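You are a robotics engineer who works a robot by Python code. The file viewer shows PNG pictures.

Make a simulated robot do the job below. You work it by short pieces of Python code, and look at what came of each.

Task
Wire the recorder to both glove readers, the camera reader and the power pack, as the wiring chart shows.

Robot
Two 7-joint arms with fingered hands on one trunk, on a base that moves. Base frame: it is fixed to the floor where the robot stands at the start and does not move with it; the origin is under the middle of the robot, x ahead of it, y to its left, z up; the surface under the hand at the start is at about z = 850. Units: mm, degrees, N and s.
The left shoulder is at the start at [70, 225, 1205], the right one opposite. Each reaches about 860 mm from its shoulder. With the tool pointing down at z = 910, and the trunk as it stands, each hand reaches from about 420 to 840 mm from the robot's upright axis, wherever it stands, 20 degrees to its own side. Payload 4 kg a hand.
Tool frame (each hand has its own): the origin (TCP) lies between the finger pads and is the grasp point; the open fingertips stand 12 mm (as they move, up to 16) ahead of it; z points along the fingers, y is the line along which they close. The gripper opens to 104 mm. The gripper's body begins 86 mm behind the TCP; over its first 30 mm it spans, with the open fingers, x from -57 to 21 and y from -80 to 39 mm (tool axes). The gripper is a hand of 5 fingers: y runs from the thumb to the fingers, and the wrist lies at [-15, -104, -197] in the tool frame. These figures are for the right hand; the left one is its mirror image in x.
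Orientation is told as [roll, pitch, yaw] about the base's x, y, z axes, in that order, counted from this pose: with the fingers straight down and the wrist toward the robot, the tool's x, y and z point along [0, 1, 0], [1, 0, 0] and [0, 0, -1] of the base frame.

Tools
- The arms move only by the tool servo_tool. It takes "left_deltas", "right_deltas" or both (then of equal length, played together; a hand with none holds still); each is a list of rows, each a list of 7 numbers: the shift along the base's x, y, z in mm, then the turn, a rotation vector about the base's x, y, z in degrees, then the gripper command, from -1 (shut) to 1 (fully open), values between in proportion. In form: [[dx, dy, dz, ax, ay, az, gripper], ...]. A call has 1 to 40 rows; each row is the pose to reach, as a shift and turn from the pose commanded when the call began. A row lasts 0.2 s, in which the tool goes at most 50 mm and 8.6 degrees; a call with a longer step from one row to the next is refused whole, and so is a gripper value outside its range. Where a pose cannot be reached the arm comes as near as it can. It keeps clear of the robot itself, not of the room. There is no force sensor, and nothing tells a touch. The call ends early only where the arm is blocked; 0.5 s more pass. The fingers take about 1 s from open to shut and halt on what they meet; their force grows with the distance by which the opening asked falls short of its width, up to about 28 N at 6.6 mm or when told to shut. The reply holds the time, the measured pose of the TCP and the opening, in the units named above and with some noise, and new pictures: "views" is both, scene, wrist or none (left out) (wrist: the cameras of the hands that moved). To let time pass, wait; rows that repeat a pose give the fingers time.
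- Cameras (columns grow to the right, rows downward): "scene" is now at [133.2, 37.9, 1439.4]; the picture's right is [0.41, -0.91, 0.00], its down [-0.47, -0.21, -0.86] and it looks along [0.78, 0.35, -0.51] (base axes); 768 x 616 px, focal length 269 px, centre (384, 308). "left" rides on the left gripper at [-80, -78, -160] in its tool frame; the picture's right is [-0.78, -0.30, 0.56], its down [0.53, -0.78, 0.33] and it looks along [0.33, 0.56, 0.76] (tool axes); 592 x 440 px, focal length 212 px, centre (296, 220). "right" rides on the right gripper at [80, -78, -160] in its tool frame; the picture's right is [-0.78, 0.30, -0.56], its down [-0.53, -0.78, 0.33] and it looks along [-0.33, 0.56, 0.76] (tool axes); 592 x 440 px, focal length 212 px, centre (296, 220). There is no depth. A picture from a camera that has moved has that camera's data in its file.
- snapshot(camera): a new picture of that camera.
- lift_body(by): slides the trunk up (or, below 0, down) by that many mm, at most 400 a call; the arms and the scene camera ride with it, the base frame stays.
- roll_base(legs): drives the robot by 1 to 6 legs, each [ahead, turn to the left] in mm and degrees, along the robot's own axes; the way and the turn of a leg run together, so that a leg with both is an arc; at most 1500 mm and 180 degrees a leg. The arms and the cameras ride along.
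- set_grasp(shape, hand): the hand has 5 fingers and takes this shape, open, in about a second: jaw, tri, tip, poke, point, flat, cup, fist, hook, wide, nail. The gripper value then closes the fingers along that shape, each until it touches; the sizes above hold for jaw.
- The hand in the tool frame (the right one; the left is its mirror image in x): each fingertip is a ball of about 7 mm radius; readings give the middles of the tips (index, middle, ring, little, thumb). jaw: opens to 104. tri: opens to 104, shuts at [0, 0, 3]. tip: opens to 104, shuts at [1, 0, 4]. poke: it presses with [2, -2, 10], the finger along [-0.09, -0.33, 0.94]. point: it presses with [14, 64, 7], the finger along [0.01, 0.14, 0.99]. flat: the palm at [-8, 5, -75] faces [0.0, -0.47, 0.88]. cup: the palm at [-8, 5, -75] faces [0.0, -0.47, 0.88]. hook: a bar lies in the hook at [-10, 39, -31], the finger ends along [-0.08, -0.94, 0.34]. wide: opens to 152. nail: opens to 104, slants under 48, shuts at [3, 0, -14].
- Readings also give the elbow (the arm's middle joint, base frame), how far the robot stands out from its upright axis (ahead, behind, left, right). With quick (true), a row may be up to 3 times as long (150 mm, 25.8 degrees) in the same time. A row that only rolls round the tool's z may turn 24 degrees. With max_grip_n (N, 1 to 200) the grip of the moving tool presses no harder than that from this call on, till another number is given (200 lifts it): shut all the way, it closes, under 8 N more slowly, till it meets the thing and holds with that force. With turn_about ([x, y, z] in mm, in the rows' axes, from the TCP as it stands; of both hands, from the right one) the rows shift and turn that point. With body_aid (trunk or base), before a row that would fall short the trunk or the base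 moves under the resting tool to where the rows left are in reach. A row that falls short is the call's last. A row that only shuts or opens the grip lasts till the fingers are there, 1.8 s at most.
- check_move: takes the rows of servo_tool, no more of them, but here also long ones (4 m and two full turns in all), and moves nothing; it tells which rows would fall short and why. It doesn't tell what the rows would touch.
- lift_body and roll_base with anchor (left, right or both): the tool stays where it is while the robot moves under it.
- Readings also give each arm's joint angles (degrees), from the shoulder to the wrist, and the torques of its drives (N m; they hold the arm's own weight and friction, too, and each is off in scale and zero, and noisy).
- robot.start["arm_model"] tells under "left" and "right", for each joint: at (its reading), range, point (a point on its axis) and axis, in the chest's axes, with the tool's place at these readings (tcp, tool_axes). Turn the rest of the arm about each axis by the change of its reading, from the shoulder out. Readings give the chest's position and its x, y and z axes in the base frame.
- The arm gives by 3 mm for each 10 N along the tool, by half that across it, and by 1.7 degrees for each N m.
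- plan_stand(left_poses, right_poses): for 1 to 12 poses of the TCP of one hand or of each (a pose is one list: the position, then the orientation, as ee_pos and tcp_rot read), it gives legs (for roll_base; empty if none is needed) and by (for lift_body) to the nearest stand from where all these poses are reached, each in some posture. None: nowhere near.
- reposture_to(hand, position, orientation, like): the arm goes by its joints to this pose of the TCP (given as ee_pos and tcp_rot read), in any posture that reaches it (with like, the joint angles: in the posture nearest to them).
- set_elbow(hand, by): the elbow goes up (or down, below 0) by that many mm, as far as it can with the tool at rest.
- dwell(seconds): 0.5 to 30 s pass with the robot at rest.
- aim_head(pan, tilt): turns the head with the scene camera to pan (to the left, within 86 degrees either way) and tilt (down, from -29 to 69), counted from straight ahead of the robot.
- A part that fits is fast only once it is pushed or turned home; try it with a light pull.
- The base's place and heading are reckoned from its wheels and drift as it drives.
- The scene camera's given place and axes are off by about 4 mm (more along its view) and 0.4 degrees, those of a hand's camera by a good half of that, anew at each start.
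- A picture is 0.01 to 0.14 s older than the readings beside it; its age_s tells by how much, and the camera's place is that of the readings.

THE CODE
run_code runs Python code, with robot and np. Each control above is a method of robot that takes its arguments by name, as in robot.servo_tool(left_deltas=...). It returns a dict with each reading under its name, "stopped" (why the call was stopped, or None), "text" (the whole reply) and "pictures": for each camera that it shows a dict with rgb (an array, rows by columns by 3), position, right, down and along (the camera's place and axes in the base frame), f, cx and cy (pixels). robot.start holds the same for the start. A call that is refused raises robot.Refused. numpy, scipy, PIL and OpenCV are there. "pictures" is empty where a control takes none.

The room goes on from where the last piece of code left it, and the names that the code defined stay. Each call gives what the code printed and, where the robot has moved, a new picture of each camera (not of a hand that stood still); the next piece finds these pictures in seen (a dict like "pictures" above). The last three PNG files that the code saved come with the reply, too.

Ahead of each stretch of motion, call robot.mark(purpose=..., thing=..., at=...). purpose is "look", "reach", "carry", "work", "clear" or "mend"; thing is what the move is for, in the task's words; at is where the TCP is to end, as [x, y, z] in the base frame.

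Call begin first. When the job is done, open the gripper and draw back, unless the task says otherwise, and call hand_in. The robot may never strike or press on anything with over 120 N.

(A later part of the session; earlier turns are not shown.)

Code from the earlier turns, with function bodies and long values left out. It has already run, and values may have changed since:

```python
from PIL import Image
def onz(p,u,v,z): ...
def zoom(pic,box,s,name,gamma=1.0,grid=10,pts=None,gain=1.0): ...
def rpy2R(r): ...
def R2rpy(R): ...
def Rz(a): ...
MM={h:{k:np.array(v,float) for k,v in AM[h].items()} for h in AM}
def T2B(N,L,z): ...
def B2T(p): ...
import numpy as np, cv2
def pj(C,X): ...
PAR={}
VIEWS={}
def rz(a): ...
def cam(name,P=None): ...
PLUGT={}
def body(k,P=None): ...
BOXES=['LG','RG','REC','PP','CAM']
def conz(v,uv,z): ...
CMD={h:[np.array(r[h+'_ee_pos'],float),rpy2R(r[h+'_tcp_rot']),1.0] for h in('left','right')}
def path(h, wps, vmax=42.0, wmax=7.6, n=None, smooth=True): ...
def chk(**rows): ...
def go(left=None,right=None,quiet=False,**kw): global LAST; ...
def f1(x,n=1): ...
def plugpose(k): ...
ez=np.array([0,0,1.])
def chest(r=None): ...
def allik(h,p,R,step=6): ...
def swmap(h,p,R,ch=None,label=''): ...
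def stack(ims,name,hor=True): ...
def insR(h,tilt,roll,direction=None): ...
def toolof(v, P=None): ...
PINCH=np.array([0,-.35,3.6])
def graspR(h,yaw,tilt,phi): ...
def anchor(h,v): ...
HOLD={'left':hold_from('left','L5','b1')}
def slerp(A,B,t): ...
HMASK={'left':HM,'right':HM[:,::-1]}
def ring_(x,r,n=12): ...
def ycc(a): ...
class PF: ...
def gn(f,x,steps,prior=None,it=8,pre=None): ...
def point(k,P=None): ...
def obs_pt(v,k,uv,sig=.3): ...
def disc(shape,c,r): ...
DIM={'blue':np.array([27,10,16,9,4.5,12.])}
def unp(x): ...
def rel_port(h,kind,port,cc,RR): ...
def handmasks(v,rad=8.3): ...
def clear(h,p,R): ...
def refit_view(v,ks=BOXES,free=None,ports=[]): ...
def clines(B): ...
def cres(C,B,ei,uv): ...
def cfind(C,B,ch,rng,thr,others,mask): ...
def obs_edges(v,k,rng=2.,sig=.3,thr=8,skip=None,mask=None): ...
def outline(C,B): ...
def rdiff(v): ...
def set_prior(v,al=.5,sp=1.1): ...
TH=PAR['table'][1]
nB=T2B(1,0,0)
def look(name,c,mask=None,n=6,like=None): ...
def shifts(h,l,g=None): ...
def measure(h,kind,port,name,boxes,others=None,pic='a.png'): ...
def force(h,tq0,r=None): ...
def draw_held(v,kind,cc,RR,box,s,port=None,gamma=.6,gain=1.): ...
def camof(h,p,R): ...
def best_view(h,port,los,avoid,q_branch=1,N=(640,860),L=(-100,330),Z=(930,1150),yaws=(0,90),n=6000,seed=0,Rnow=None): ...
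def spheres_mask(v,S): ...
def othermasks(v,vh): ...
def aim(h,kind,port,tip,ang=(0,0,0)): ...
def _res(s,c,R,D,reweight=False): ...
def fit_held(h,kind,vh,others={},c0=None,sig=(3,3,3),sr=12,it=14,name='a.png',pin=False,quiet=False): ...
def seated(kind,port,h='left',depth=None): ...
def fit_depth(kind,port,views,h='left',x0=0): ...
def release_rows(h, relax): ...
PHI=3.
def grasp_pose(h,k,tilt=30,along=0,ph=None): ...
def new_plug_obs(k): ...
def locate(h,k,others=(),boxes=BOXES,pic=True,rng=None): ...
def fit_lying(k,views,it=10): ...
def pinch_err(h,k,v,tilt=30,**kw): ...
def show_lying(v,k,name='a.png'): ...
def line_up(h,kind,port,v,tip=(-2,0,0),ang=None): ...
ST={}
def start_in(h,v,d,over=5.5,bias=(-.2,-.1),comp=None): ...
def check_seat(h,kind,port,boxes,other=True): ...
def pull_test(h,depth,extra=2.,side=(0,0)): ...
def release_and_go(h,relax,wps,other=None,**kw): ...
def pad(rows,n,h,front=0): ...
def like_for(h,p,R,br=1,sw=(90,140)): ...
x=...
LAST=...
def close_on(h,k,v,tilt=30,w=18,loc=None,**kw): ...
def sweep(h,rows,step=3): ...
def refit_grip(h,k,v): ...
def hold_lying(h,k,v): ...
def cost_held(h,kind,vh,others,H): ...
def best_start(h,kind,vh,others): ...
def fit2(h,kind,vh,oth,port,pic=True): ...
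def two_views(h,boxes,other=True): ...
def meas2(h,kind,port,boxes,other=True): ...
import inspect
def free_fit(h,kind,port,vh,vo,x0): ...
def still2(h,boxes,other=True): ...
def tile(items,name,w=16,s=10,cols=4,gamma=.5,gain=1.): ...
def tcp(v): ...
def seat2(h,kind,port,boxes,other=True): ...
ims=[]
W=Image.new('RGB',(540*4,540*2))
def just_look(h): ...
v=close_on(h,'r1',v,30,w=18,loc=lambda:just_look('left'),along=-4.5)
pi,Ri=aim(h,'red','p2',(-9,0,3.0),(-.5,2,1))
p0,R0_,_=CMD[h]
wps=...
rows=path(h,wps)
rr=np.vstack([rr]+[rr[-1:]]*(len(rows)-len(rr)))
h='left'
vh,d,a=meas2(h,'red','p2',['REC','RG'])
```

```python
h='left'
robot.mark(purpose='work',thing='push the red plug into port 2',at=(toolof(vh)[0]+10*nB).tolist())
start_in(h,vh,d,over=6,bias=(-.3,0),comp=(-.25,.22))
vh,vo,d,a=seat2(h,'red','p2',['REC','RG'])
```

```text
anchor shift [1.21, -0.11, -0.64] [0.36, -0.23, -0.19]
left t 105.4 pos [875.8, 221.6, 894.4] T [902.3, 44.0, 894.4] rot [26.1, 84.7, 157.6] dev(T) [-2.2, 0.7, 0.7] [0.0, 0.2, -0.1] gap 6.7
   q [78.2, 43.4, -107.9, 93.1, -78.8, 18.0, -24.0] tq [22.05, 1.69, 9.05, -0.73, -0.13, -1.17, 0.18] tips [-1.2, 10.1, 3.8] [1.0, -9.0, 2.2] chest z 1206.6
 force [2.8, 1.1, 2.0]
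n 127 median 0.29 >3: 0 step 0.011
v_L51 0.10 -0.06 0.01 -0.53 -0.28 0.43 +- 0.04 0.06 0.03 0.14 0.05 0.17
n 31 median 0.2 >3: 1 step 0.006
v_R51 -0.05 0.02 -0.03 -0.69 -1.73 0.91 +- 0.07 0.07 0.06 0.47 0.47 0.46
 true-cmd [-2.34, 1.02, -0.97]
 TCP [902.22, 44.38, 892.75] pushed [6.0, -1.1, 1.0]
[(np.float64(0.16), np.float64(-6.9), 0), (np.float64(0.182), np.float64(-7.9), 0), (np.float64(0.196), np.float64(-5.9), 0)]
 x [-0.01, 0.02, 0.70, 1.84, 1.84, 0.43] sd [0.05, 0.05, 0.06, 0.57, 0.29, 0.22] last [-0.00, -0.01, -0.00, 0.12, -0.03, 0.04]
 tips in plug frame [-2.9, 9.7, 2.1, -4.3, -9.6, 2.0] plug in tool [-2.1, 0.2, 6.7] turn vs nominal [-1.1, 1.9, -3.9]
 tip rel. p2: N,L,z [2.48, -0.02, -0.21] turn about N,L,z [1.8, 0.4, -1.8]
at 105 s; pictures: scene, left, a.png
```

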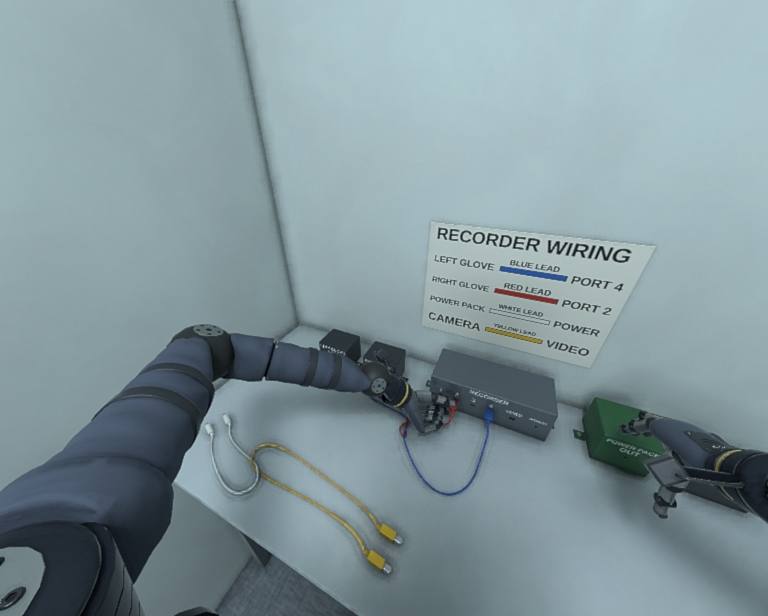

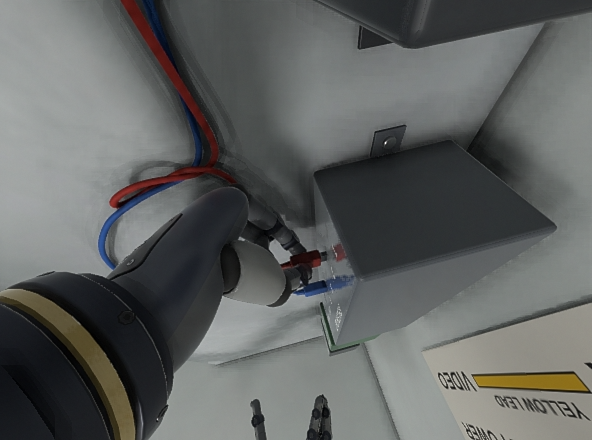

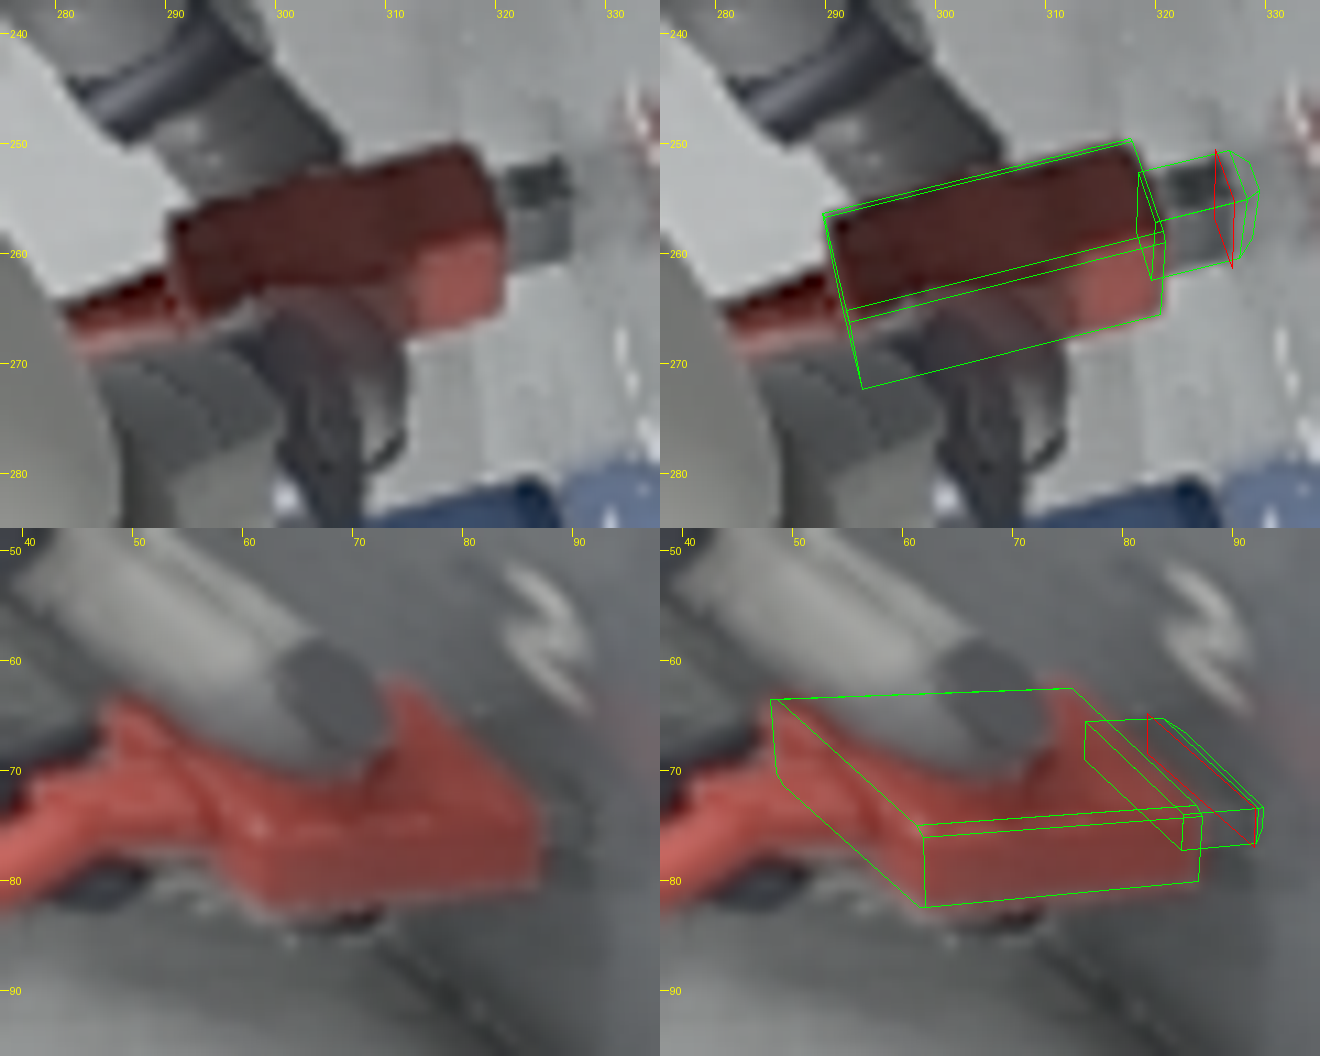

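```python
def press(h,total,cl,cz,ramp=7,n=8,pre=(0,0)):
    l=[(o,pre[0]+cl*min(o,ramp),pre[1]+cz*min(o,ramp)) for o in np.linspace(0,total,n+1)[1:]]
    go(**{h:shifts(h,l)});print(' force',f1(force(h,ST['tq0'])[0]))
h='left'
press(h,15,-.28,.25)
vh,vo,d,a=seat2(h,'red','p2',['REC','RG'])
```

```text
left t 107.3 pos [883.6, 222.6, 894.2] T [910.2, 43.5, 894.2] rot [27.5, 84.3, 158.6] dev(T) [-9.4, 2.1, -1.3] [0.1, 0.6, -0.5] gap 5.3
   q [77.0, 42.2, -105.5, 90.2, -75.7, 20.6, -27.6] tq [27.08, 0.85, 13.24, -3.14, -0.22, -2.46, 0.25] tips [-1.4, 11.5, 3.8] [1.8, -6.7, 1.7] chest z 1206.8
 force [9.2, 0.4, 5.1]
n 128 median 0.25 >3: 1 step 0.001
v_L52 0.07 -0.01 -0.01 -0.39 -0.99 0.53 +- 0.04 0.06 0.03 0.11 0.05 0.17
n 38 median 0.41 >3: 1 step 0.013
v_R52 -0.05 0.05 -0.03 -0.99 -2.36 -0.54 +- 0.07 0.07 0.07 0.61 0.51 0.57
 true-cmd [-8.61, 2.17, -2.11]
 TCP [910.94, 43.57, 893.36] pushed [21.0, -3.1, 2.7]
[(np.float64(0.268), np.float64(0.1), -5), (np.float64(0.303), np.float64(0.1), -10), (np.float64(0.306), np.float64(0.1), 0)]
 x [0.77, 0.19, -0.70, -2.36, -0.90, 2.70] sd [0.07, 0.05, 0.08, 0.59, 0.31, 0.25] last [0.02, 0.01, 0.02, 0.17, 0.06, 0.02]
 tips in plug frame [-2.4, 8.8, 3.7, -4.0, -9.7, 2.2] plug in tool [-1.2, 2.1, 6.9] turn vs nominal [-5.6, -1.0, -7.1]
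 tip rel. p2: N,L,z [10.32, -0.37, -0.45] turn about N,L,z [-2.4, -2.3, 0.8]
at 107 s; pictures: scene, left, a.png
```

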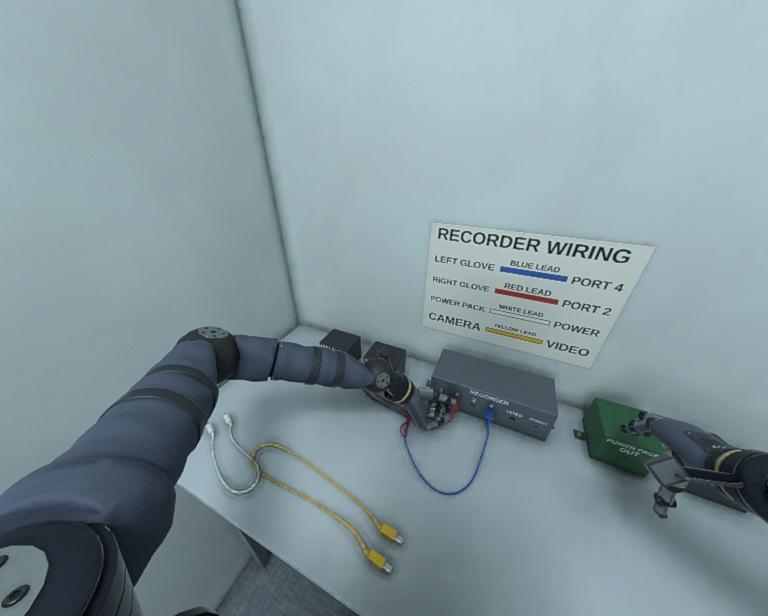

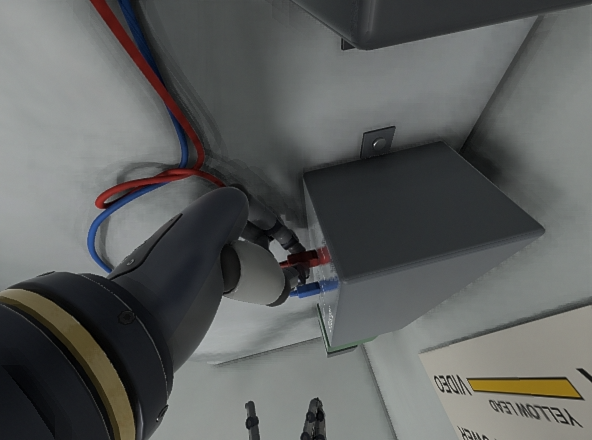

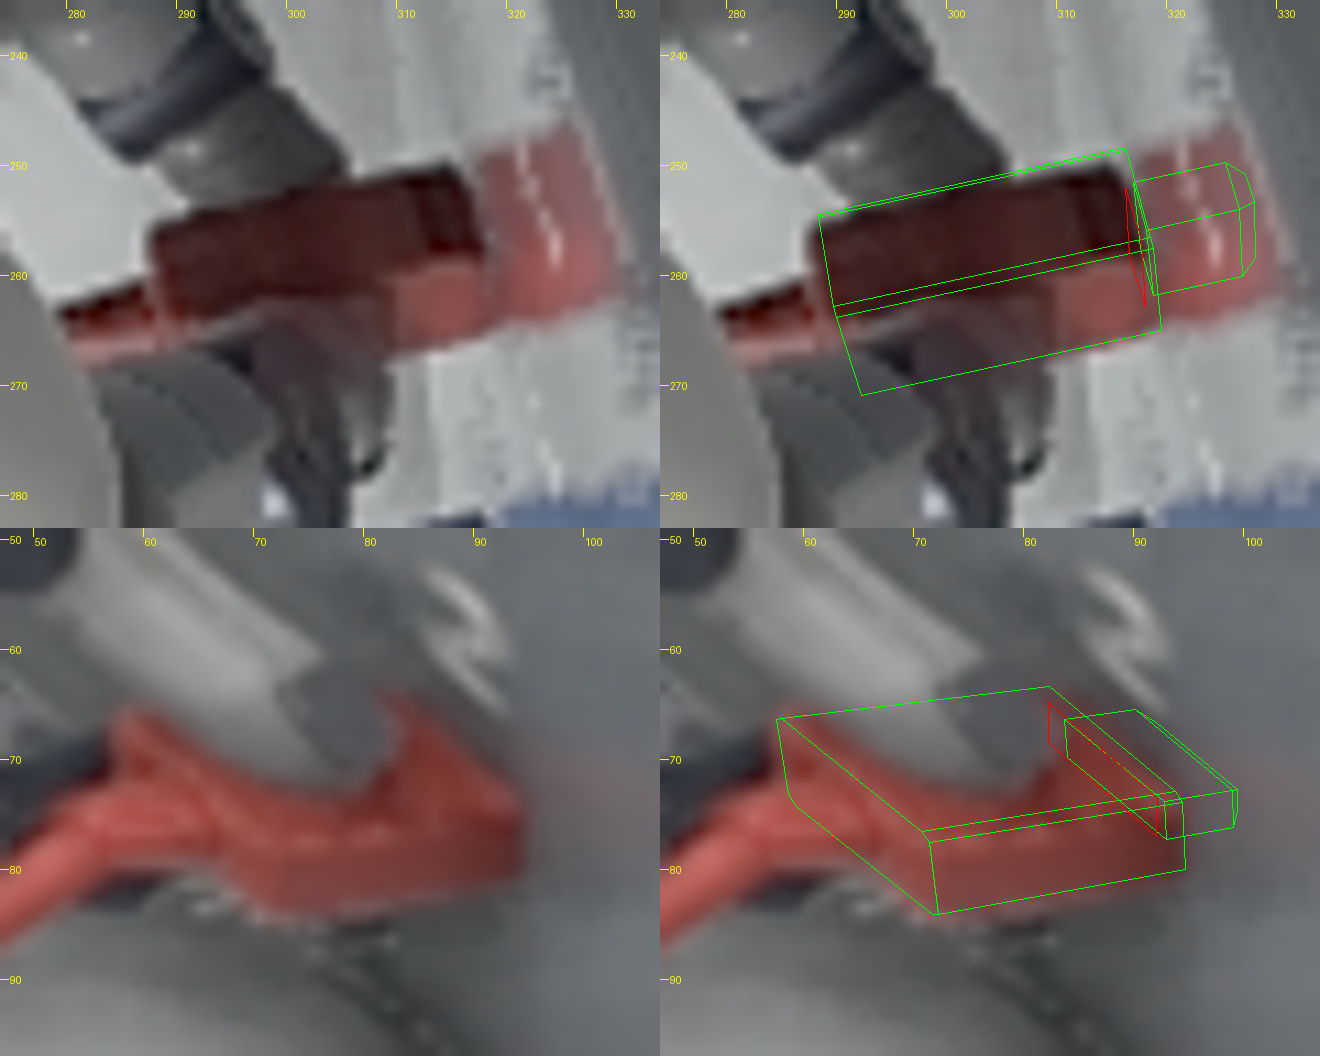

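```python
h='left'
pull_test(h,10.0,extra=2,side=(0,0))
vh=check_seat(h,'red','p2',['REC','RG'])
```

```text
left t 108.7 pos [881.2, 221.7, 892.3] T [907.6, 43.1, 892.3] rot [26.1, 84.9, 157.7] dev(T) [2.1, -1.4, -0.4] [-0.1, 0.0, -0.0] gap 4.2
   q [77.8, 43.1, -107.3, 92.3, -78.7, 18.1, -24.4] tq [19.34, 1.88, 6.94, 0.52, -0.15, -0.39, 0.12] tips [-3.5, 10.5, 5.2] [-0.5, -8.5, 3.6] chest z 1206.9
n 125 median 0.25 >3: 1 step 0.008
v_L53 0.13 -0.01 0.08 0.38 -0.41 -0.35 +- 0.04 0.06 0.03 0.13 0.05 0.16
n 35 median 0.36 >3: 1 step 0.043
v_R53 -0.04 0.01 -0.02 -1.19 -1.75 0.33 +- 0.07 0.07 0.07 0.60 0.50 0.57
 true-cmd [1.12, -0.87, -0.61] force [-1.0, 1.6, 0.2] pushed [7.0, -0.0, 0.0]
 p2: body front from the face -0.03 +-0.08 [1.2, -0.8, 1.0, 0.1, -1.5]
at 109 s; pictures: scene, left, a.png
```

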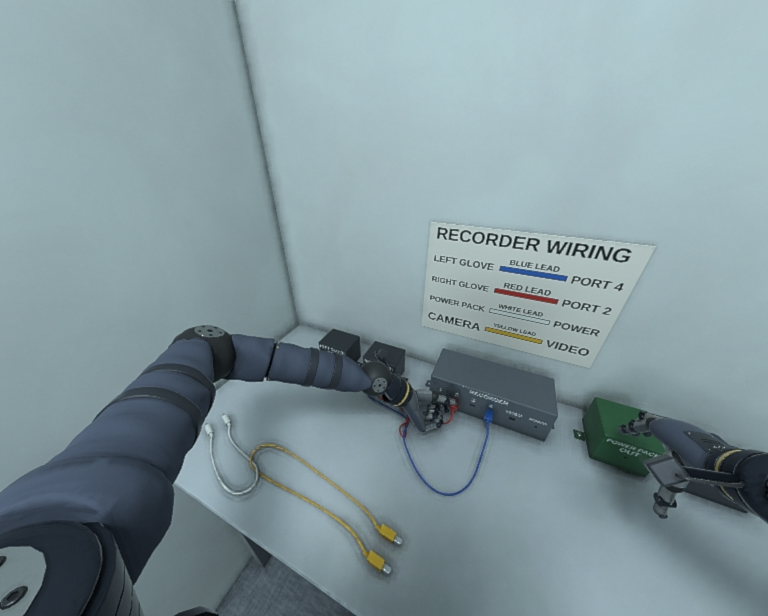

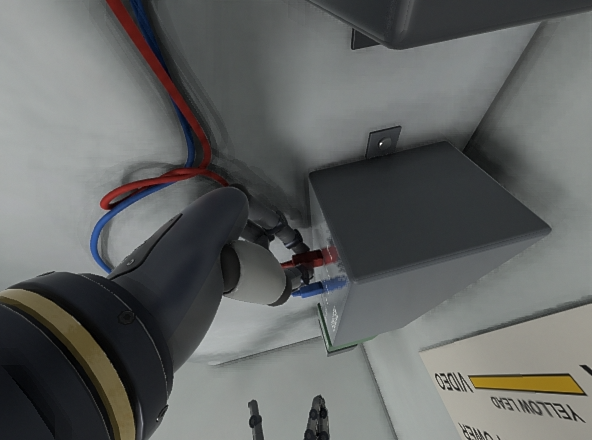

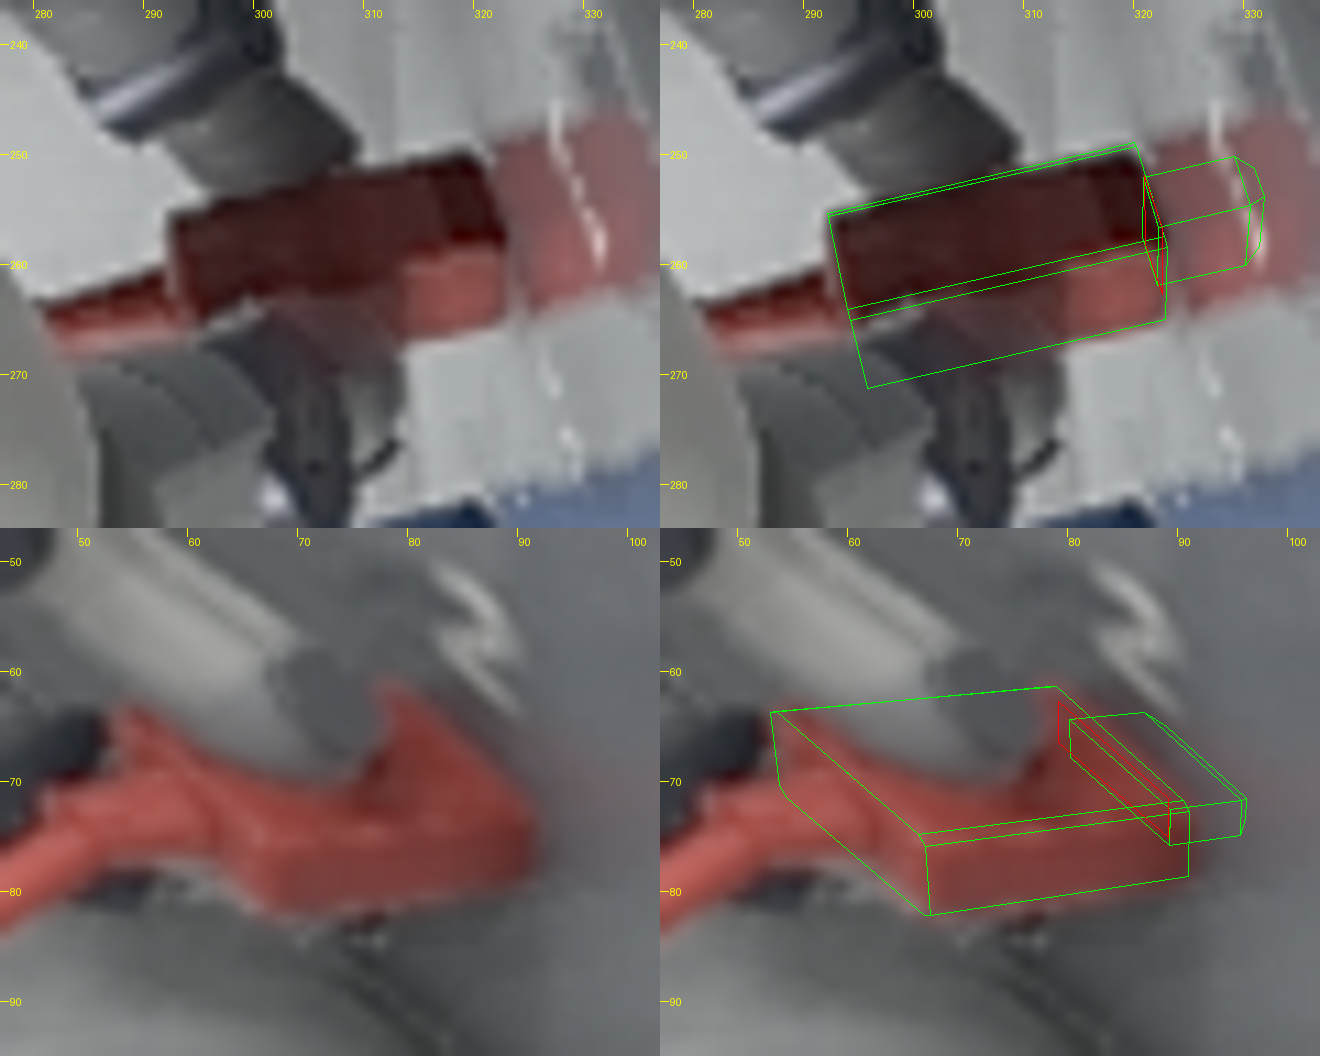

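```python
look('S54','scene');refit_view('S54',BOXES)
stack([zoom(VIEWS['S54']['pic'],(370,375,500,475),5,None,.7),zoom(VIEWS['R53']['pic'],(0,20,130,120),5,None,.7)],'b.png')
# yellow size from several views
DIM['yellow']=np.array([27.2,13.8,16.,11.,7.8,11.8])
z0=PAR['table'][0];Zs=np.zeros((616,768),bool)
vs={'S54':(Zs,Zs)}
for v in('L2','L3','L4','L21','L47','L30'):
    u=[pj(cam(v),body(k)[0])[0] for k in('y1','y2')];print(v,f1(u[0],0),f1(u[1],0),round(np.linalg.norm(cam(v)[1]-body('y1')[0])))
tile([(v,(body('y1')[0]+body('y2')[0])/2,40) for v in('S54','L2','L3','L4','L21','L47')],'a.png',w=40,s=6,cols=3,gamma=.8)
print(MM['right']['range'].T)
for k in('y1','y2'):
  for t in(15,20,25,30):
    pg,Rg=grasp_pose('right',k,t,along=-4);swmap('right',pg,Rg,label=f'{k} tilt {t}')
```

```text
n 187 median 0.12 >3: 3 step 0.0
v_S54 -0.00 0.01 0.01 0.10 0.04 -0.08 +- 0.03 0.04 0.03 0.41 0.47 0.41
L2 [259, 408] [271, 472] 259
L3 [259, 408] [270, 473] 258
L4 [214, 437] [219, 550] 192
L21 [212, 363] [218, 437] 199
L47 [40, 227] [60, 203] 415
L30 [-25, 300] [1, 263] 389
[[ -66.  -23. -147.    2. -164. -115. -172.]
 [ 170.  147.  147.  144.  164.  115.  172.]]
y1 tilt 15 | q6+ [[60, 114]] best 9@72 q[66, -14, -90, 63, -75, 103, 91] | q6- [[60, 114]] best 9@72 q[66, -14, -90, 63, 105, -103, -89]
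y1 tilt 20 | q6+ [[66, 96]] best 5@72 q[65, -18, -90, 58, -76, 107, 91] | q6- [[66, 96]] best 5@72 q[65, -18, -90, 58, 104, -107, -89]
y1 tilt 25 | q6+ [] best 1@72 q[65, -22, -91, 51, -77, 111, 92] | q6- [] best 1@72 q[65, -22, -91, 51, 103, -111, -88]
y1 tilt 30
y2 tilt 15 | q6+ [[54, 114]] best 10@72 q[65, -13, -92, 72, -74, 98, 98] | q6- [[54, 114]] best 10@72 q[65, -13, -92, 72, 106, -98, -82]
y2 tilt 20 | q6+ [[60, 102]] best 7@66 q[61, -16, -88, 67, -79, 106, 100] | q6- [[60, 102]] best 7@66 q[61, -16, -88, 67, 101, -106, -80]
y2 tilt 25 | q6+ [[66, 72]] best 3@66 q[61, -20, -89, 61, -79, 109, 100] | q6- [[66, 72]] best 3@66 q[61, -20, -89, 61, 101, -109, -80]
y2 tilt 30
at 109 s; pictures: b.png, a.png
```

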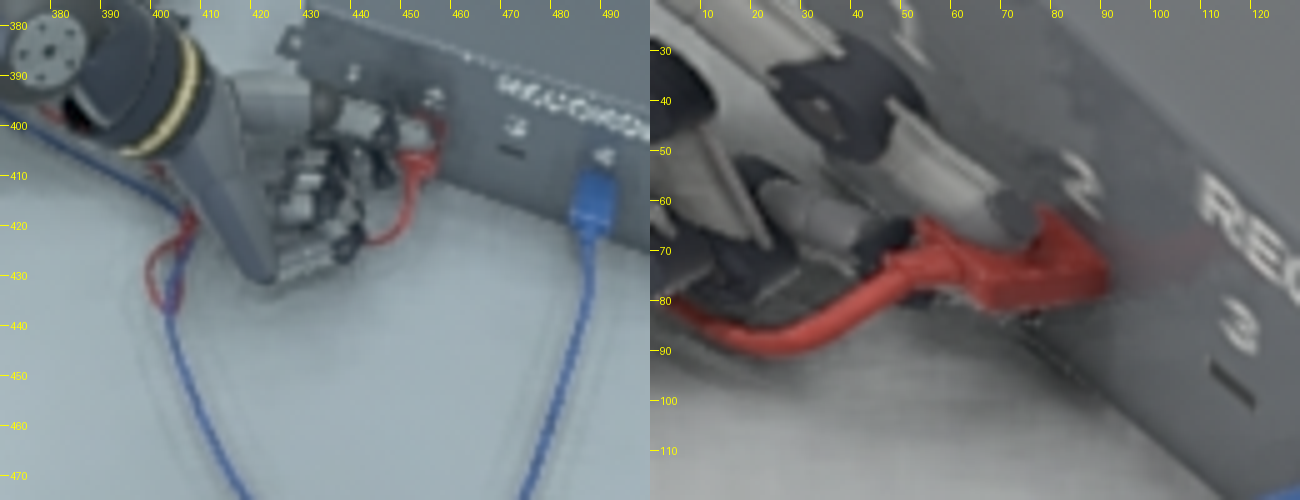

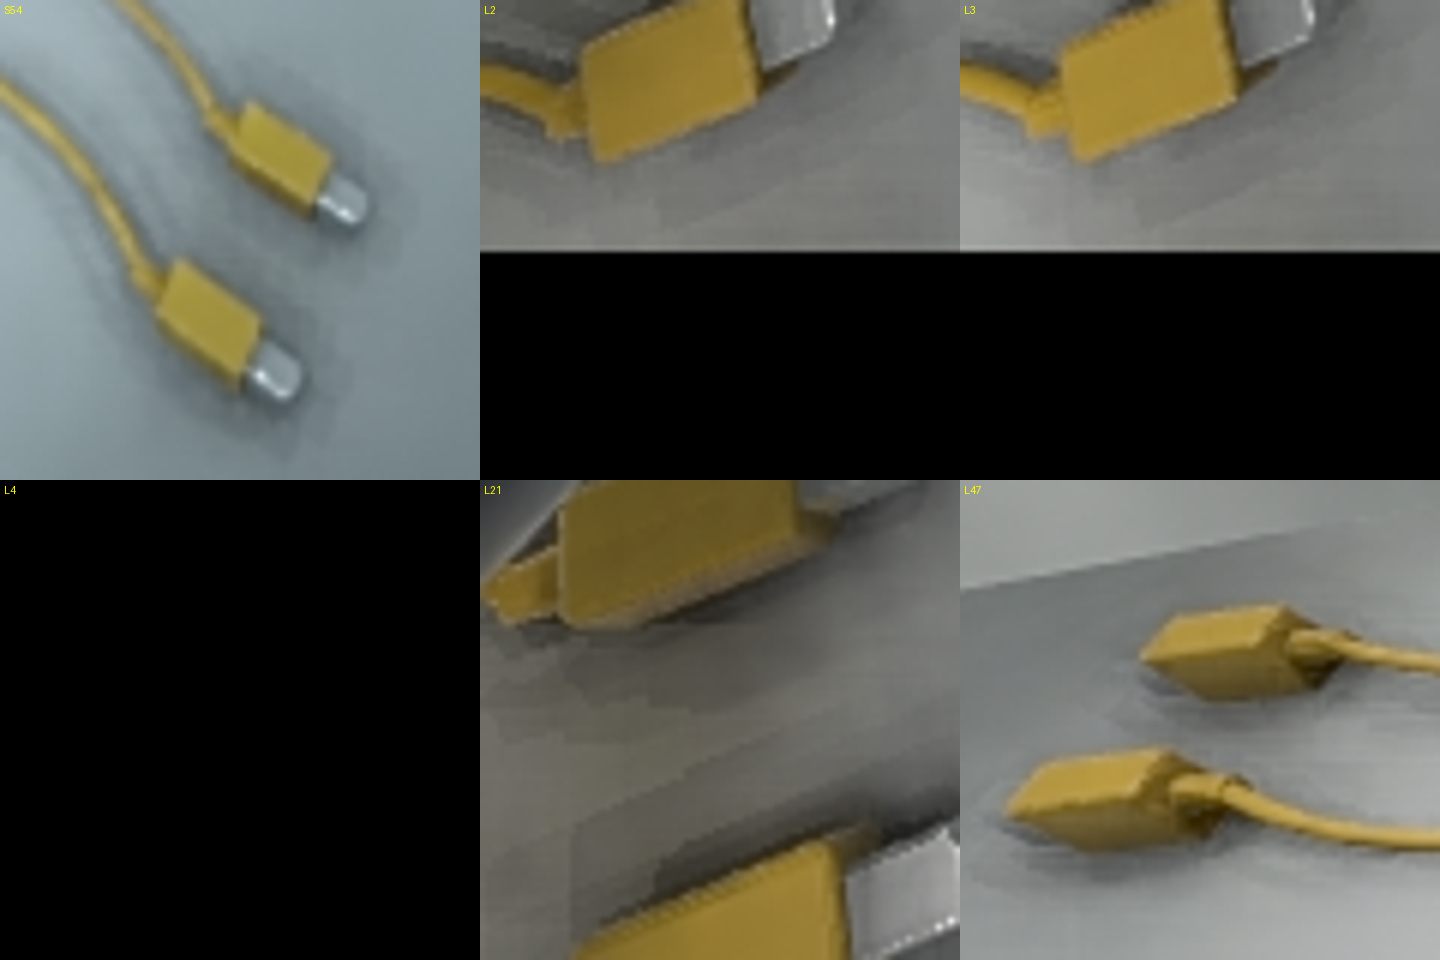

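```python
def fit_dims(ks,views,D0,it=14,sig=(2,2,2,3,3,3)):
    kind=PLUGT[ks[0]];z0=PAR['table'][0]
    x0=np.r_[D0,np.concatenate([PAR['p_'+k] for k in ks])]
    def un(x,i): 
        q=x[6+3*i:9+3*i];return np.array([q[0],q[1],z0+x[2]/2]),rz(q[2]),x[:6]
    pfs=[(i,PF(v,kind,*un(x0,i),*m,pad=8)) for v,m,idx in views for i in idx]
    def pre(x,n):
        for i,q in pfs:
            q.cs=8 if n<4 else 3
            if n in(2,4,6,9): q.setup(*un(x,i))
    x,sd,dx=gn(lambda x,rw:np.concatenate([q.res(*un(x,i),rw) for i,q in pfs]),x0,[.3]*6+[.3,.3,1.2]*len(ks),lambda x:(x[:6]-D0)/sig,it,pre)
    print('D',f1(x[:6],2),'sd',f1(sd[:6],2),'poses',f1(x[6:],2));return x,un
hm=lambda v:(HMASK['left']|handmasks(v)[0],handmasks(v)[1])
views=[('S54',(Zs,Zs),(0,1)),('L2',handmasks('L2'),(0,)),('L3',handmasks('L3'),(0,)),('L21',hm('L21'),(0,)),('L47',handmasks('L47'),(0,1)),('L46',handmasks('L46'),(0,1))]
x,un=fit_dims(['y1','y2'],views,DIM['yellow'].copy())
DIM['yellow']=x[:6].copy();PAR['p_y1'][:]=x[6:9];PAR['p_y2'][:]=x[9:12]
ims=[]
for v,i,w in[('S54',0,20),('L2',0,36),('L21',0,50),('L47',0,26)]:
    c,Rp,_=un(x,i);u=pj(cam(v),c+Rp[:,0]*4)[0].astype(int);b=(u[0]-w,u[1]-w,u[0]+w,u[1]+w)
    ims+=[zoom(VIEWS[v]['pic'],b,200/w,None,.7),draw_held(v,'yellow',c,Rp,b,200/w)]
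W=Image.new('RGB',(1600,800))
for i,im in enumerate(ims): W.paste(im,(400*(i//2),400*(i%2)))
W.save('a.png')
```

```text
Traceback (most recent call last):
  File "code105", line 14, in <module>
    views=[('S54',(Zs,Zs),(0,1)),('L2',handmasks('L2'),(0,)),('L3',handmasks('L3'),(0,)),('L21',hm('L21'),(0,)),('L47',handmasks('L47'),(0,1)),('L46',handmasks('L46'),(0,1))]
                                       ~~~~~~~~~^^^^^^
  File "code33", line 3, in handmasks
    V=VIEWS[v];h=V['cam'];p,R=toolof(v);C=cam(v);ti,tt=[pj(C,p+R@t)[0] for t in V['tips'][[0,4]]];s=1 if h=='left' else -1
                                                                                ~^^^^^^^^
KeyError: 'tips'
at 109 s; pictures: none, as the robot has not moved
```

```python
Zh=np.zeros((440,592),bool)
views=[('S54',(Zs,Zs),(0,1)),('L2',(Zh,Zh),(0,)),('L3',(Zh,Zh),(0,)),('L21',hm('L21'),(0,)),('L47',handmasks('L47'),(0,1)),('L46',handmasks('L46'),(0,1))]
x,un=fit_dims(['y1','y2'],views,DIM['yellow'].copy())
DIM['yellow']=x[:6].copy();PAR['p_y1'][:]=x[6:9];PAR['p_y2'][:]=x[9:12]
ims=[]
for v,i,w in[('S54',0,20),('L2',0,36),('L21',0,50),('L47',0,26)]:
    c,Rp,_=un(x,i);u=pj(cam(v),c+Rp[:,0]*4)[0].astype(int);b=(u[0]-w,u[1]-w,u[0]+w,u[1]+w)
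    ims+=[zoom(VIEWS[v]['pic'],b,200/w,None,.7),draw_held(v,'yellow',c,Rp,b,200/w)]
W=Image.new('RGB',(1600,800))
for i,im in enumerate(ims): W.paste(im,(400*(i//2),400*(i%2)))
W.save('a.png')
```

```text
D [26.92, 13.53, 16.58, 11.85, 8.49, 9.95] sd [0.04, 0.04, 0.03, 0.07, 0.06, 0.16] poses [589.62, 206.72, -82.87, 549.34, 201.40, -84.47]
at 109 s; pictures: a.png
```

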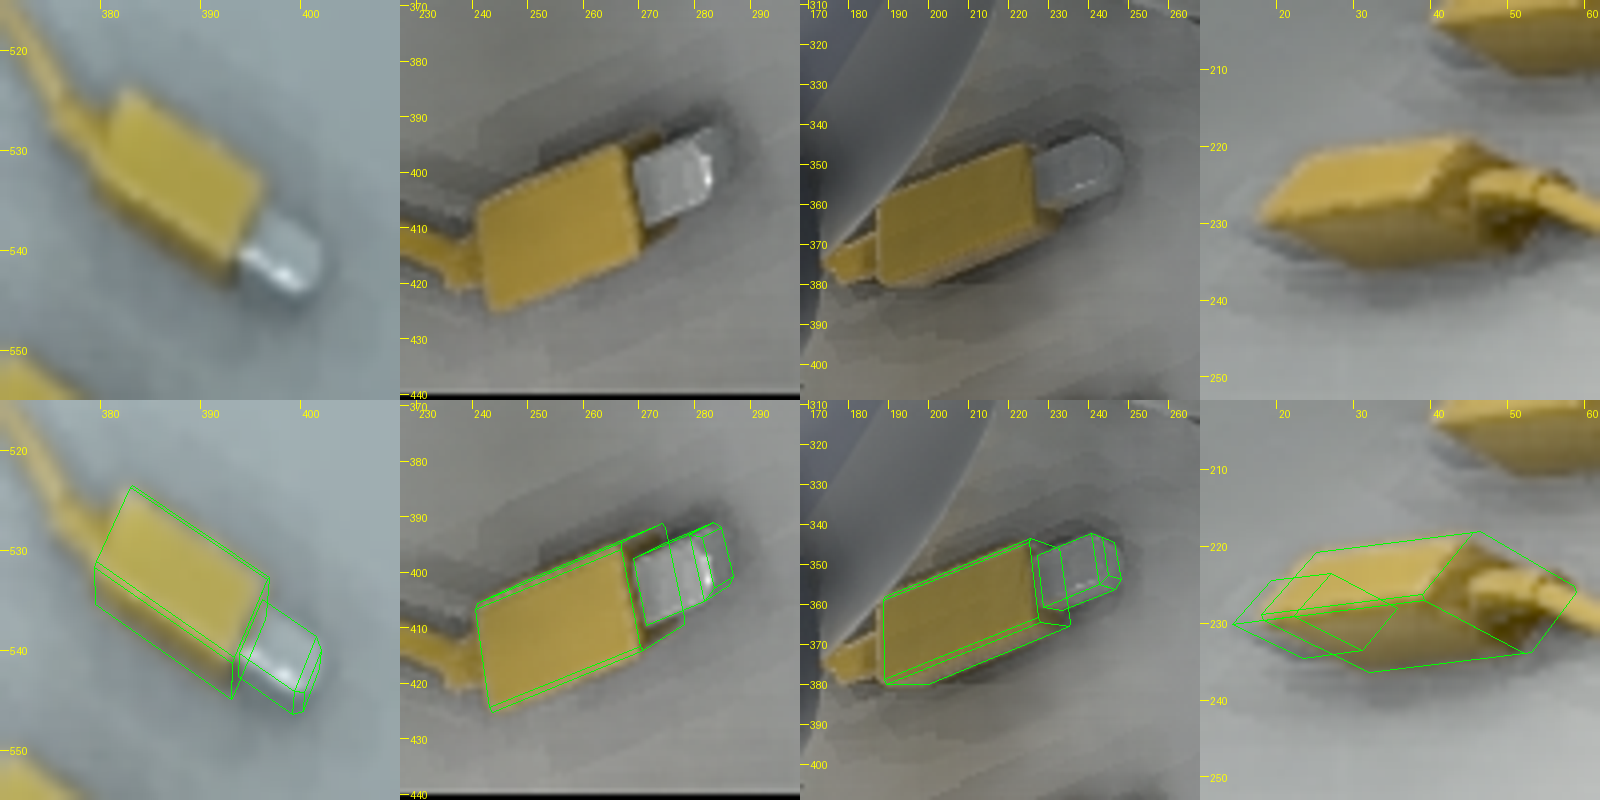

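```python
DIM['yellow']=np.array([26.9,13.5,16.4,11.4,8.0,11.6])
ch,A=chest()
def margin(h,p,R,c,A_,br=1,sw=(0,150)):
    o=[x for x in allik(h,A_.T@(p-c),A_.T@R,4) if np.sign(x[1][5])==br and x[1][1]<100 and sw[0]<=x[0]<=sw[1]]
    if not o: return '  --  '
    b=max(o,key=lambda x:x[2]);return '%2d@%3d'%(b[2],b[0])
for dz in(-150,-100,-50,0,50,100):
    print('dz',dz,[ (k,t,margin('right',*grasp_pose('right',k,t,along=-4),ch+dz*ez,A)) for k in('y1','y2') for t in(20,25,30)])
for dh in(10,20,30):
    print('turn',dh,[ (k,t,margin('right',*grasp_pose('right',k,t,along=-4),ch,Rz(dh)@A)) for k in('y1','y2') for t in(20,25,30)])
for ph in(-5,3,10):
    out=[]
    for k in('y1','y2'):
        for t in(20,25,30):
            c,y=plugpose(k);R=graspR('right',y,t,ph);out.append((k,t,margin('right',np.r_[c[:2],861],R,ch,A)))
    print('phi',ph,out)
for dy in(-10,-20):
    out=[]
    for k in('y1','y2'):
        for t in(20,25,30):
            c,y=plugpose(k);R=graspR('right',y+dy,t,3);out.append((k,t,margin('right',np.r_[c[:2],861],R,ch,A)))
    print('yaw off',dy,out)
print(robot.start['text'][:1500])
```

```text
dz -150 [('y1', 20, ' 7@ 88'), ('y1', 25, ' 4@ 88'), ('y1', 30, ' 0@ 92'), ('y2', 20, ' 8@ 88'), ('y2', 25, ' 5@ 88'), ('y2', 30, ' 2@ 84')]
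dz -100 [('y1', 20, ' 7@ 80'), ('y1', 25, ' 3@ 84'), ('y1', 30, ' 0@ 84'), ('y2', 20, ' 8@ 80'), ('y2', 25, ' 5@ 80'), ('y2', 30, ' 2@ 80')]
dz -50 [('y1', 20, ' 6@ 76'), ('y1', 25, ' 3@ 76'), ('y1', 30, '  --  '), ('y2', 20, ' 7@ 76'), ('y2', 25, ' 4@ 72'), ('y2', 30, ' 1@ 72')]
dz 0 [('y1', 20, ' 5@ 72'), ('y1', 25, ' 1@ 72'), ('y1', 30, '  --  '), ('y2', 20, ' 7@ 68'), ('y2', 25, ' 3@ 68'), ('y2', 30, ' 0@ 68')]
dz 50 [('y1', 20, ' 3@ 68'), ('y1', 25, '  --  '), ('y1', 30, '  --  '), ('y2', 20, ' 6@ 64'), ('y2', 25, ' 2@ 64'), ('y2', 30, '  --  ')]
dz 100 [('y1', 20, '  --  '), ('y1', 25, '  --  '), ('y1', 30, '  --  '), ('y2', 20, ' 3@ 60'), ('y2', 25, '  --  '), ('y2', 30, '  --  ')]
turn 10 [('y1', 20, '18@ 84'), ('y1', 25, '15@ 88'), ('y1', 30, '11@ 88'), ('y2', 20, '19@ 76'), ('y2', 25, '16@ 80'), ('y2', 30, '13@ 80')]
turn 20 [('y1', 20, '30@ 96'), ('y1', 25, '27@100'), ('y1', 30, '23@100'), ('y2', 20, '31@ 88'), ('y2', 25, '28@ 92'), ('y2', 30, '25@ 92')]
turn 30 [('y1', 20, '37@100'), ('y1', 25, '34@104'), ('y1', 30, '31@104'), ('y2', 20, '40@ 96'), ('y2', 25, '37@ 96'), ('y2', 30, '35@100')]
phi -5 [('y1', 20, ' 7@ 72'), ('y1', 25, ' 4@ 72'), ('y1', 30, ' 0@ 68'), ('y2', 20, ' 8@ 68'), ('y2', 25, ' 5@ 68'), ('y2', 30, ' 2@ 68')]
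phi 3 [('y1', 20, ' 6@ 72'), ('y1', 25, ' 2@ 72'), ('y1', 30, '  --  '), ('y2', 20, ' 8@ 68'), ('y2', 25, ' 5@ 68'), ('y2', 30, ' 1@ 68')]
phi 10 [('y1', 20, ' 4@ 72'), ('y1', 25, ' 0@ 72'), ('y1', 30, '  --  '), ('y2', 20, ' 7@ 68'), ('y2', 25, ' 4@ 68'), ('y2', 30, ' 0@ 68')]
yaw off -10 [('y1', 20, '10@ 72'), ('y1', 25, ' 6@ 72'), ('y1', 30, ' 2@ 72'), ('y2', 20, '12@ 72'), ('y2', 25, ' 9@ 68'), ('y2', 30, ' 5@ 68')]
yaw off -20 [('y1', 20, '14@ 72'), ('y1', 25, '11@ 72'), ('y1', 30, ' 7@ 72'), ('y2', 20, '16@ 72'), ('y2', 25, '13@ 72'), ('y2', 30, '10@ 68')]
time: 0.0
left_ee_pos: [429.8, 434.1, 1190.6]
left_tcp_rot: [-0.1, 0.0, 0.0]
left_finger_gap: 103.6
left_shape: jaw
left_fingertips: [[-6.1, 57.6, 2.9], [11.3, 59.6, 3.7], [27.9, 59.9, -0.1], [42.8, 56.7, -19.2], [0.0, -58.9, 2.5]]
left_joint angles: [27.1, 92.3, 6.8, 113.4, 90.9, -86.2, 23.7]
left_joint torques: [7.19, 9.38, 6.52, -1.36, -0.39, 0.55, 0.11]
left_elbow: [80.3, 555.5, 1230.1]
right_ee_pos: [577.8, -3.3, 1174.2]
right_tcp_rot: [0.0, 0.0, 0.0]
right_finger_gap: 103.6
right_shape: jaw
right_fingertips: [[6.3, 57.6, 3.2], [-11.2, 59.2, 4.0], [-28.1, 59.6, -0.4], [-42.1, 56.6, -19.5], [-0.6, -58.8, 2.6]]
right_joint angles: [99.1, 15.9, -72.3, 89.6, -117.1, 98.3, -112.5]
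right_joint torques: [17.62, 0.66, 6.92, 0.21, -0.68, -0.23, 0.01]
right_elbow: [386.0, -294.7, 1260.9]
trunk travel left (down, up): [-700.0, 240.0]
robot x, y, heading: [2.5, -1.9, -0.1]
stands out: [654.0, 270.0, 620.0, 367.0]
chest position: [1.1, -0.3, 1206.0]
chest axes: [[1.0, 0.0, -0.0002], [0.0, 1.0, -0.0002], [0.0002, 0.0002, 1.0]]
head pan, tilt: [24.4, 31.0]
at 109 s; pictures: none, as the robot has not moved
```

```python
DIM['white']=np.array([31.,10.6,10.6,9.,5.,5.])
def inspose(h,port,tilt=30,back=20):
    R=insR(h,tilt,90-PHI);return point(port)-back*nB-R@PINCH,R
def obspose(h,L):
    e=[-3,-10,21-TH] if h=='right' else [3,-10,-(21-TH)]
    return T2B(825,L,1000),Rz(TH)@(Rz(-TH)@rpy2R([-3,-10,21]) if h=='right' else np.diag([1,-1,1])@(Rz(-TH)@rpy2R([-3,-10,21]))@np.diag([-1,1,1]))
print(R2rpy(obspose('left',0)[1]))
tasks=[('right','y1',grasp_pose('right','y1',30,along=-4)),('right','y2',grasp_pose('right','y2',30,along=-4)),('right','vid',inspose('right','vid')),('right','CAM',inspose('right','CAM')),('right','pow',inspose('right','pow')),('right','PP',inspose('right','PP')),
('left','obs vid',obspose('left',210)),('left','obs CAM',obspose('left',-155)),('left','w2',grasp_pose('left','w2',30,along=-4)),('left','w1',grasp_pose('left','w1',30,along=-4)),('left','PP',inspose('left','PP'))]
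for h,n,(p,R) in tasks:
    print(h,n.ljust(8),[ (dh,margin(h,p,R,ch,Rz(dh)@A,1,(20,150))) for dh in(0,10,15,20,25)])
zoom(seen['scene'],(0,200,768,616),2,'a.png',.8,grid=50)
print(robot.plan_stand(right_poses=[list(t[2][0])+list(R2rpy(t[2][1])) for t in tasks[:4]])['text'])
```

```text
[  3.  -10.    1.8]
right y1       [(0, '  --  '), (10, '11@ 88'), (15, '18@ 96'), (20, '23@100'), (25, '29@108')]
right y2       [(0, ' 0@ 68'), (10, '13@ 80'), (15, '19@ 88'), (20, '25@ 92'), (25, '30@ 96')]
right vid      [(0, '49@ 52'), (10, '41@ 32'), (15, '37@ 24'), (20, '34@ 20'), (25, '31@ 20')]
right CAM      [(0, '51@ 92'), (10, '57@116'), (15, '58@124'), (20, '50@136'), (25, '44@144')]
right pow      [(0, '50@ 40'), (10, '42@ 32'), (15, '39@ 28'), (20, '36@ 24'), (25, '34@ 24')]
right PP       [(0, '62@ 76'), (10, '56@ 68'), (15, '53@ 64'), (20, '51@124'), (25, '47@132')]
left obs vid  [(0, '17@ 48'), (10, '25@ 72'), (15, '30@ 92'), (20, '33@108'), (25, '35@108')]
left obs CAM  [(0, '23@ 92'), (10, '11@ 84'), (15, ' 6@ 84'), (20, ' 0@ 84'), (25, '  --  ')]
left w2       [(0, '14@116'), (10, '14@116'), (15, '16@120'), (20, '17@120'), (25, '17@120')]
left w1       [(0, '13@116'), (10, '16@120'), (15, '16@120'), (20, '16@120'), (25, '16@120')]
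left PP       [(0, '14@ 76'), (10, '  --  '), (15, '  --  '), (20, '  --  '), (25, '  --  ')]
legs: [[75.0, 0.0], [0.0, 15.0]]
by: -100.0
at 109 s; pictures: scene, a.png
```

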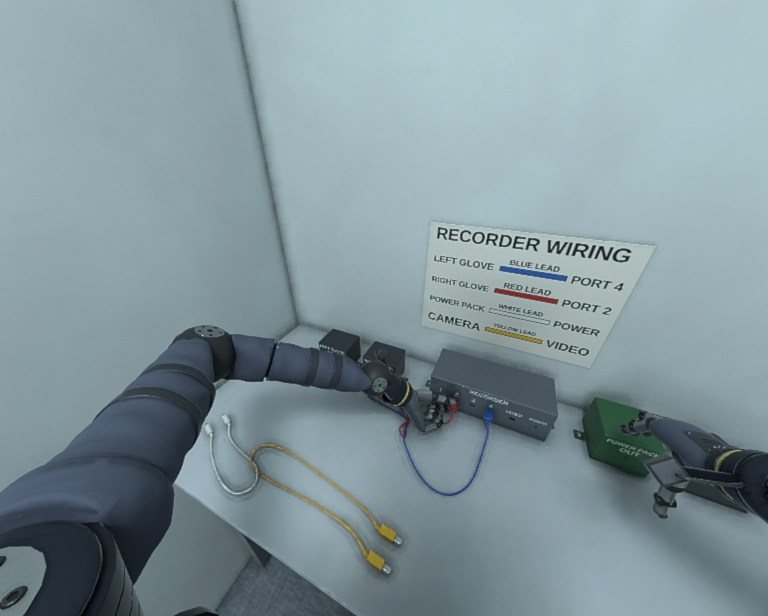

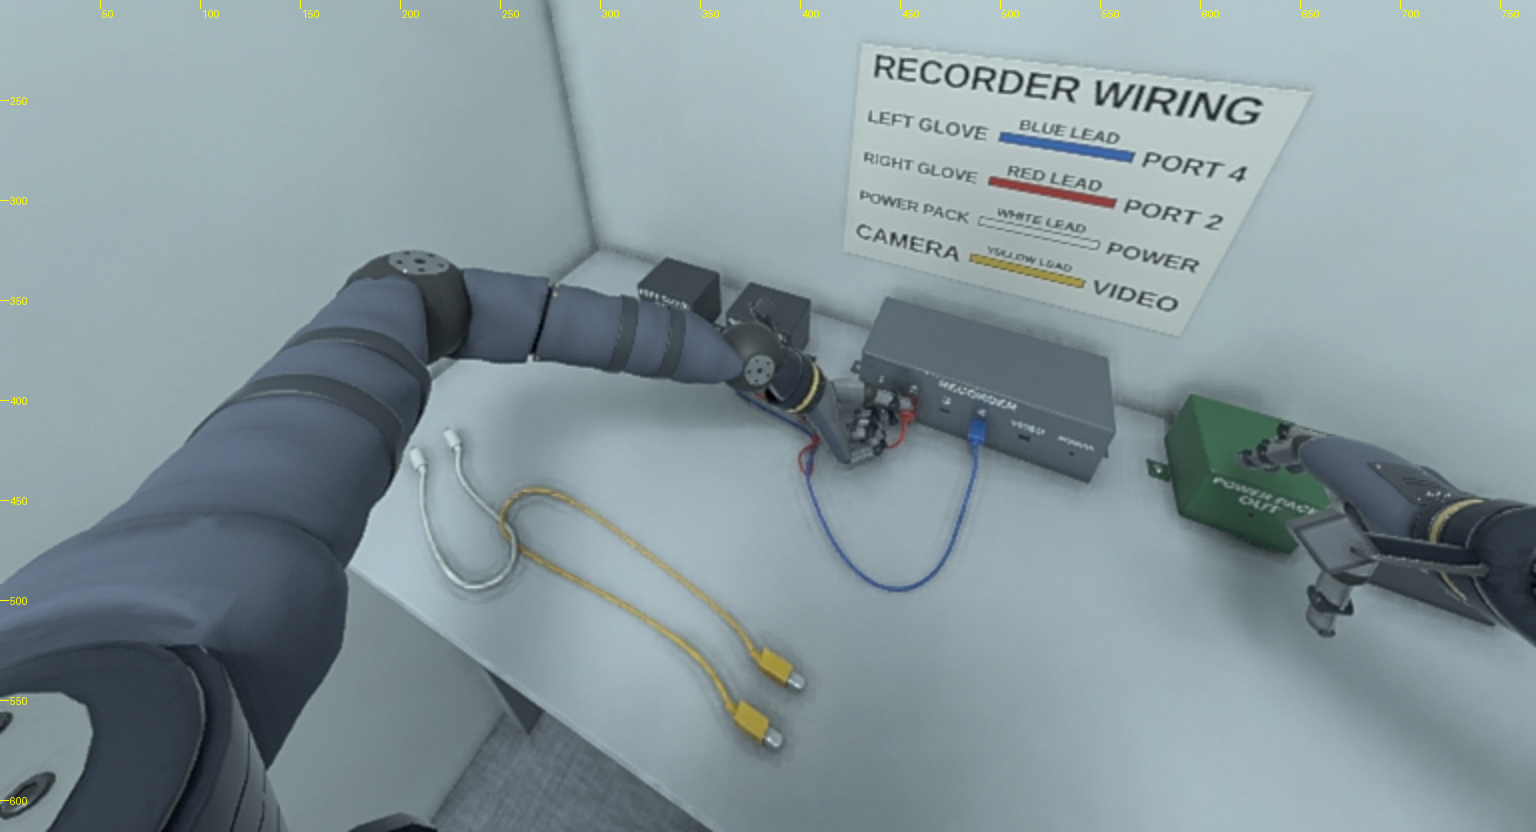

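```python
stack([zoom(VIEWS['S54']['pic'],(232,436,282,486),14,None,.9),zoom(VIEWS['L47']['pic'],(245,150,315,220),10,None,.9)],'a.png')
stack([zoom(VIEWS['S1']['pic'],(0,300,768,616),1.5,None,.9)],'b.png')
# lead lengths from the scene picture
def tl(pts,v='S54',z=852.5):
    P=np.array([B2T(conz(cam(v),np.array(u,float),z)) if False else B2T(onz(VIEWS[v]['pic'],u,z)) for u in pts]);return P,np.linalg.norm(np.diff(P,axis=0),axis=1).sum()
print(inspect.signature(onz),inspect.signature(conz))
```

```text
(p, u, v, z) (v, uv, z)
at 109 s; pictures: a.png, b.png
```

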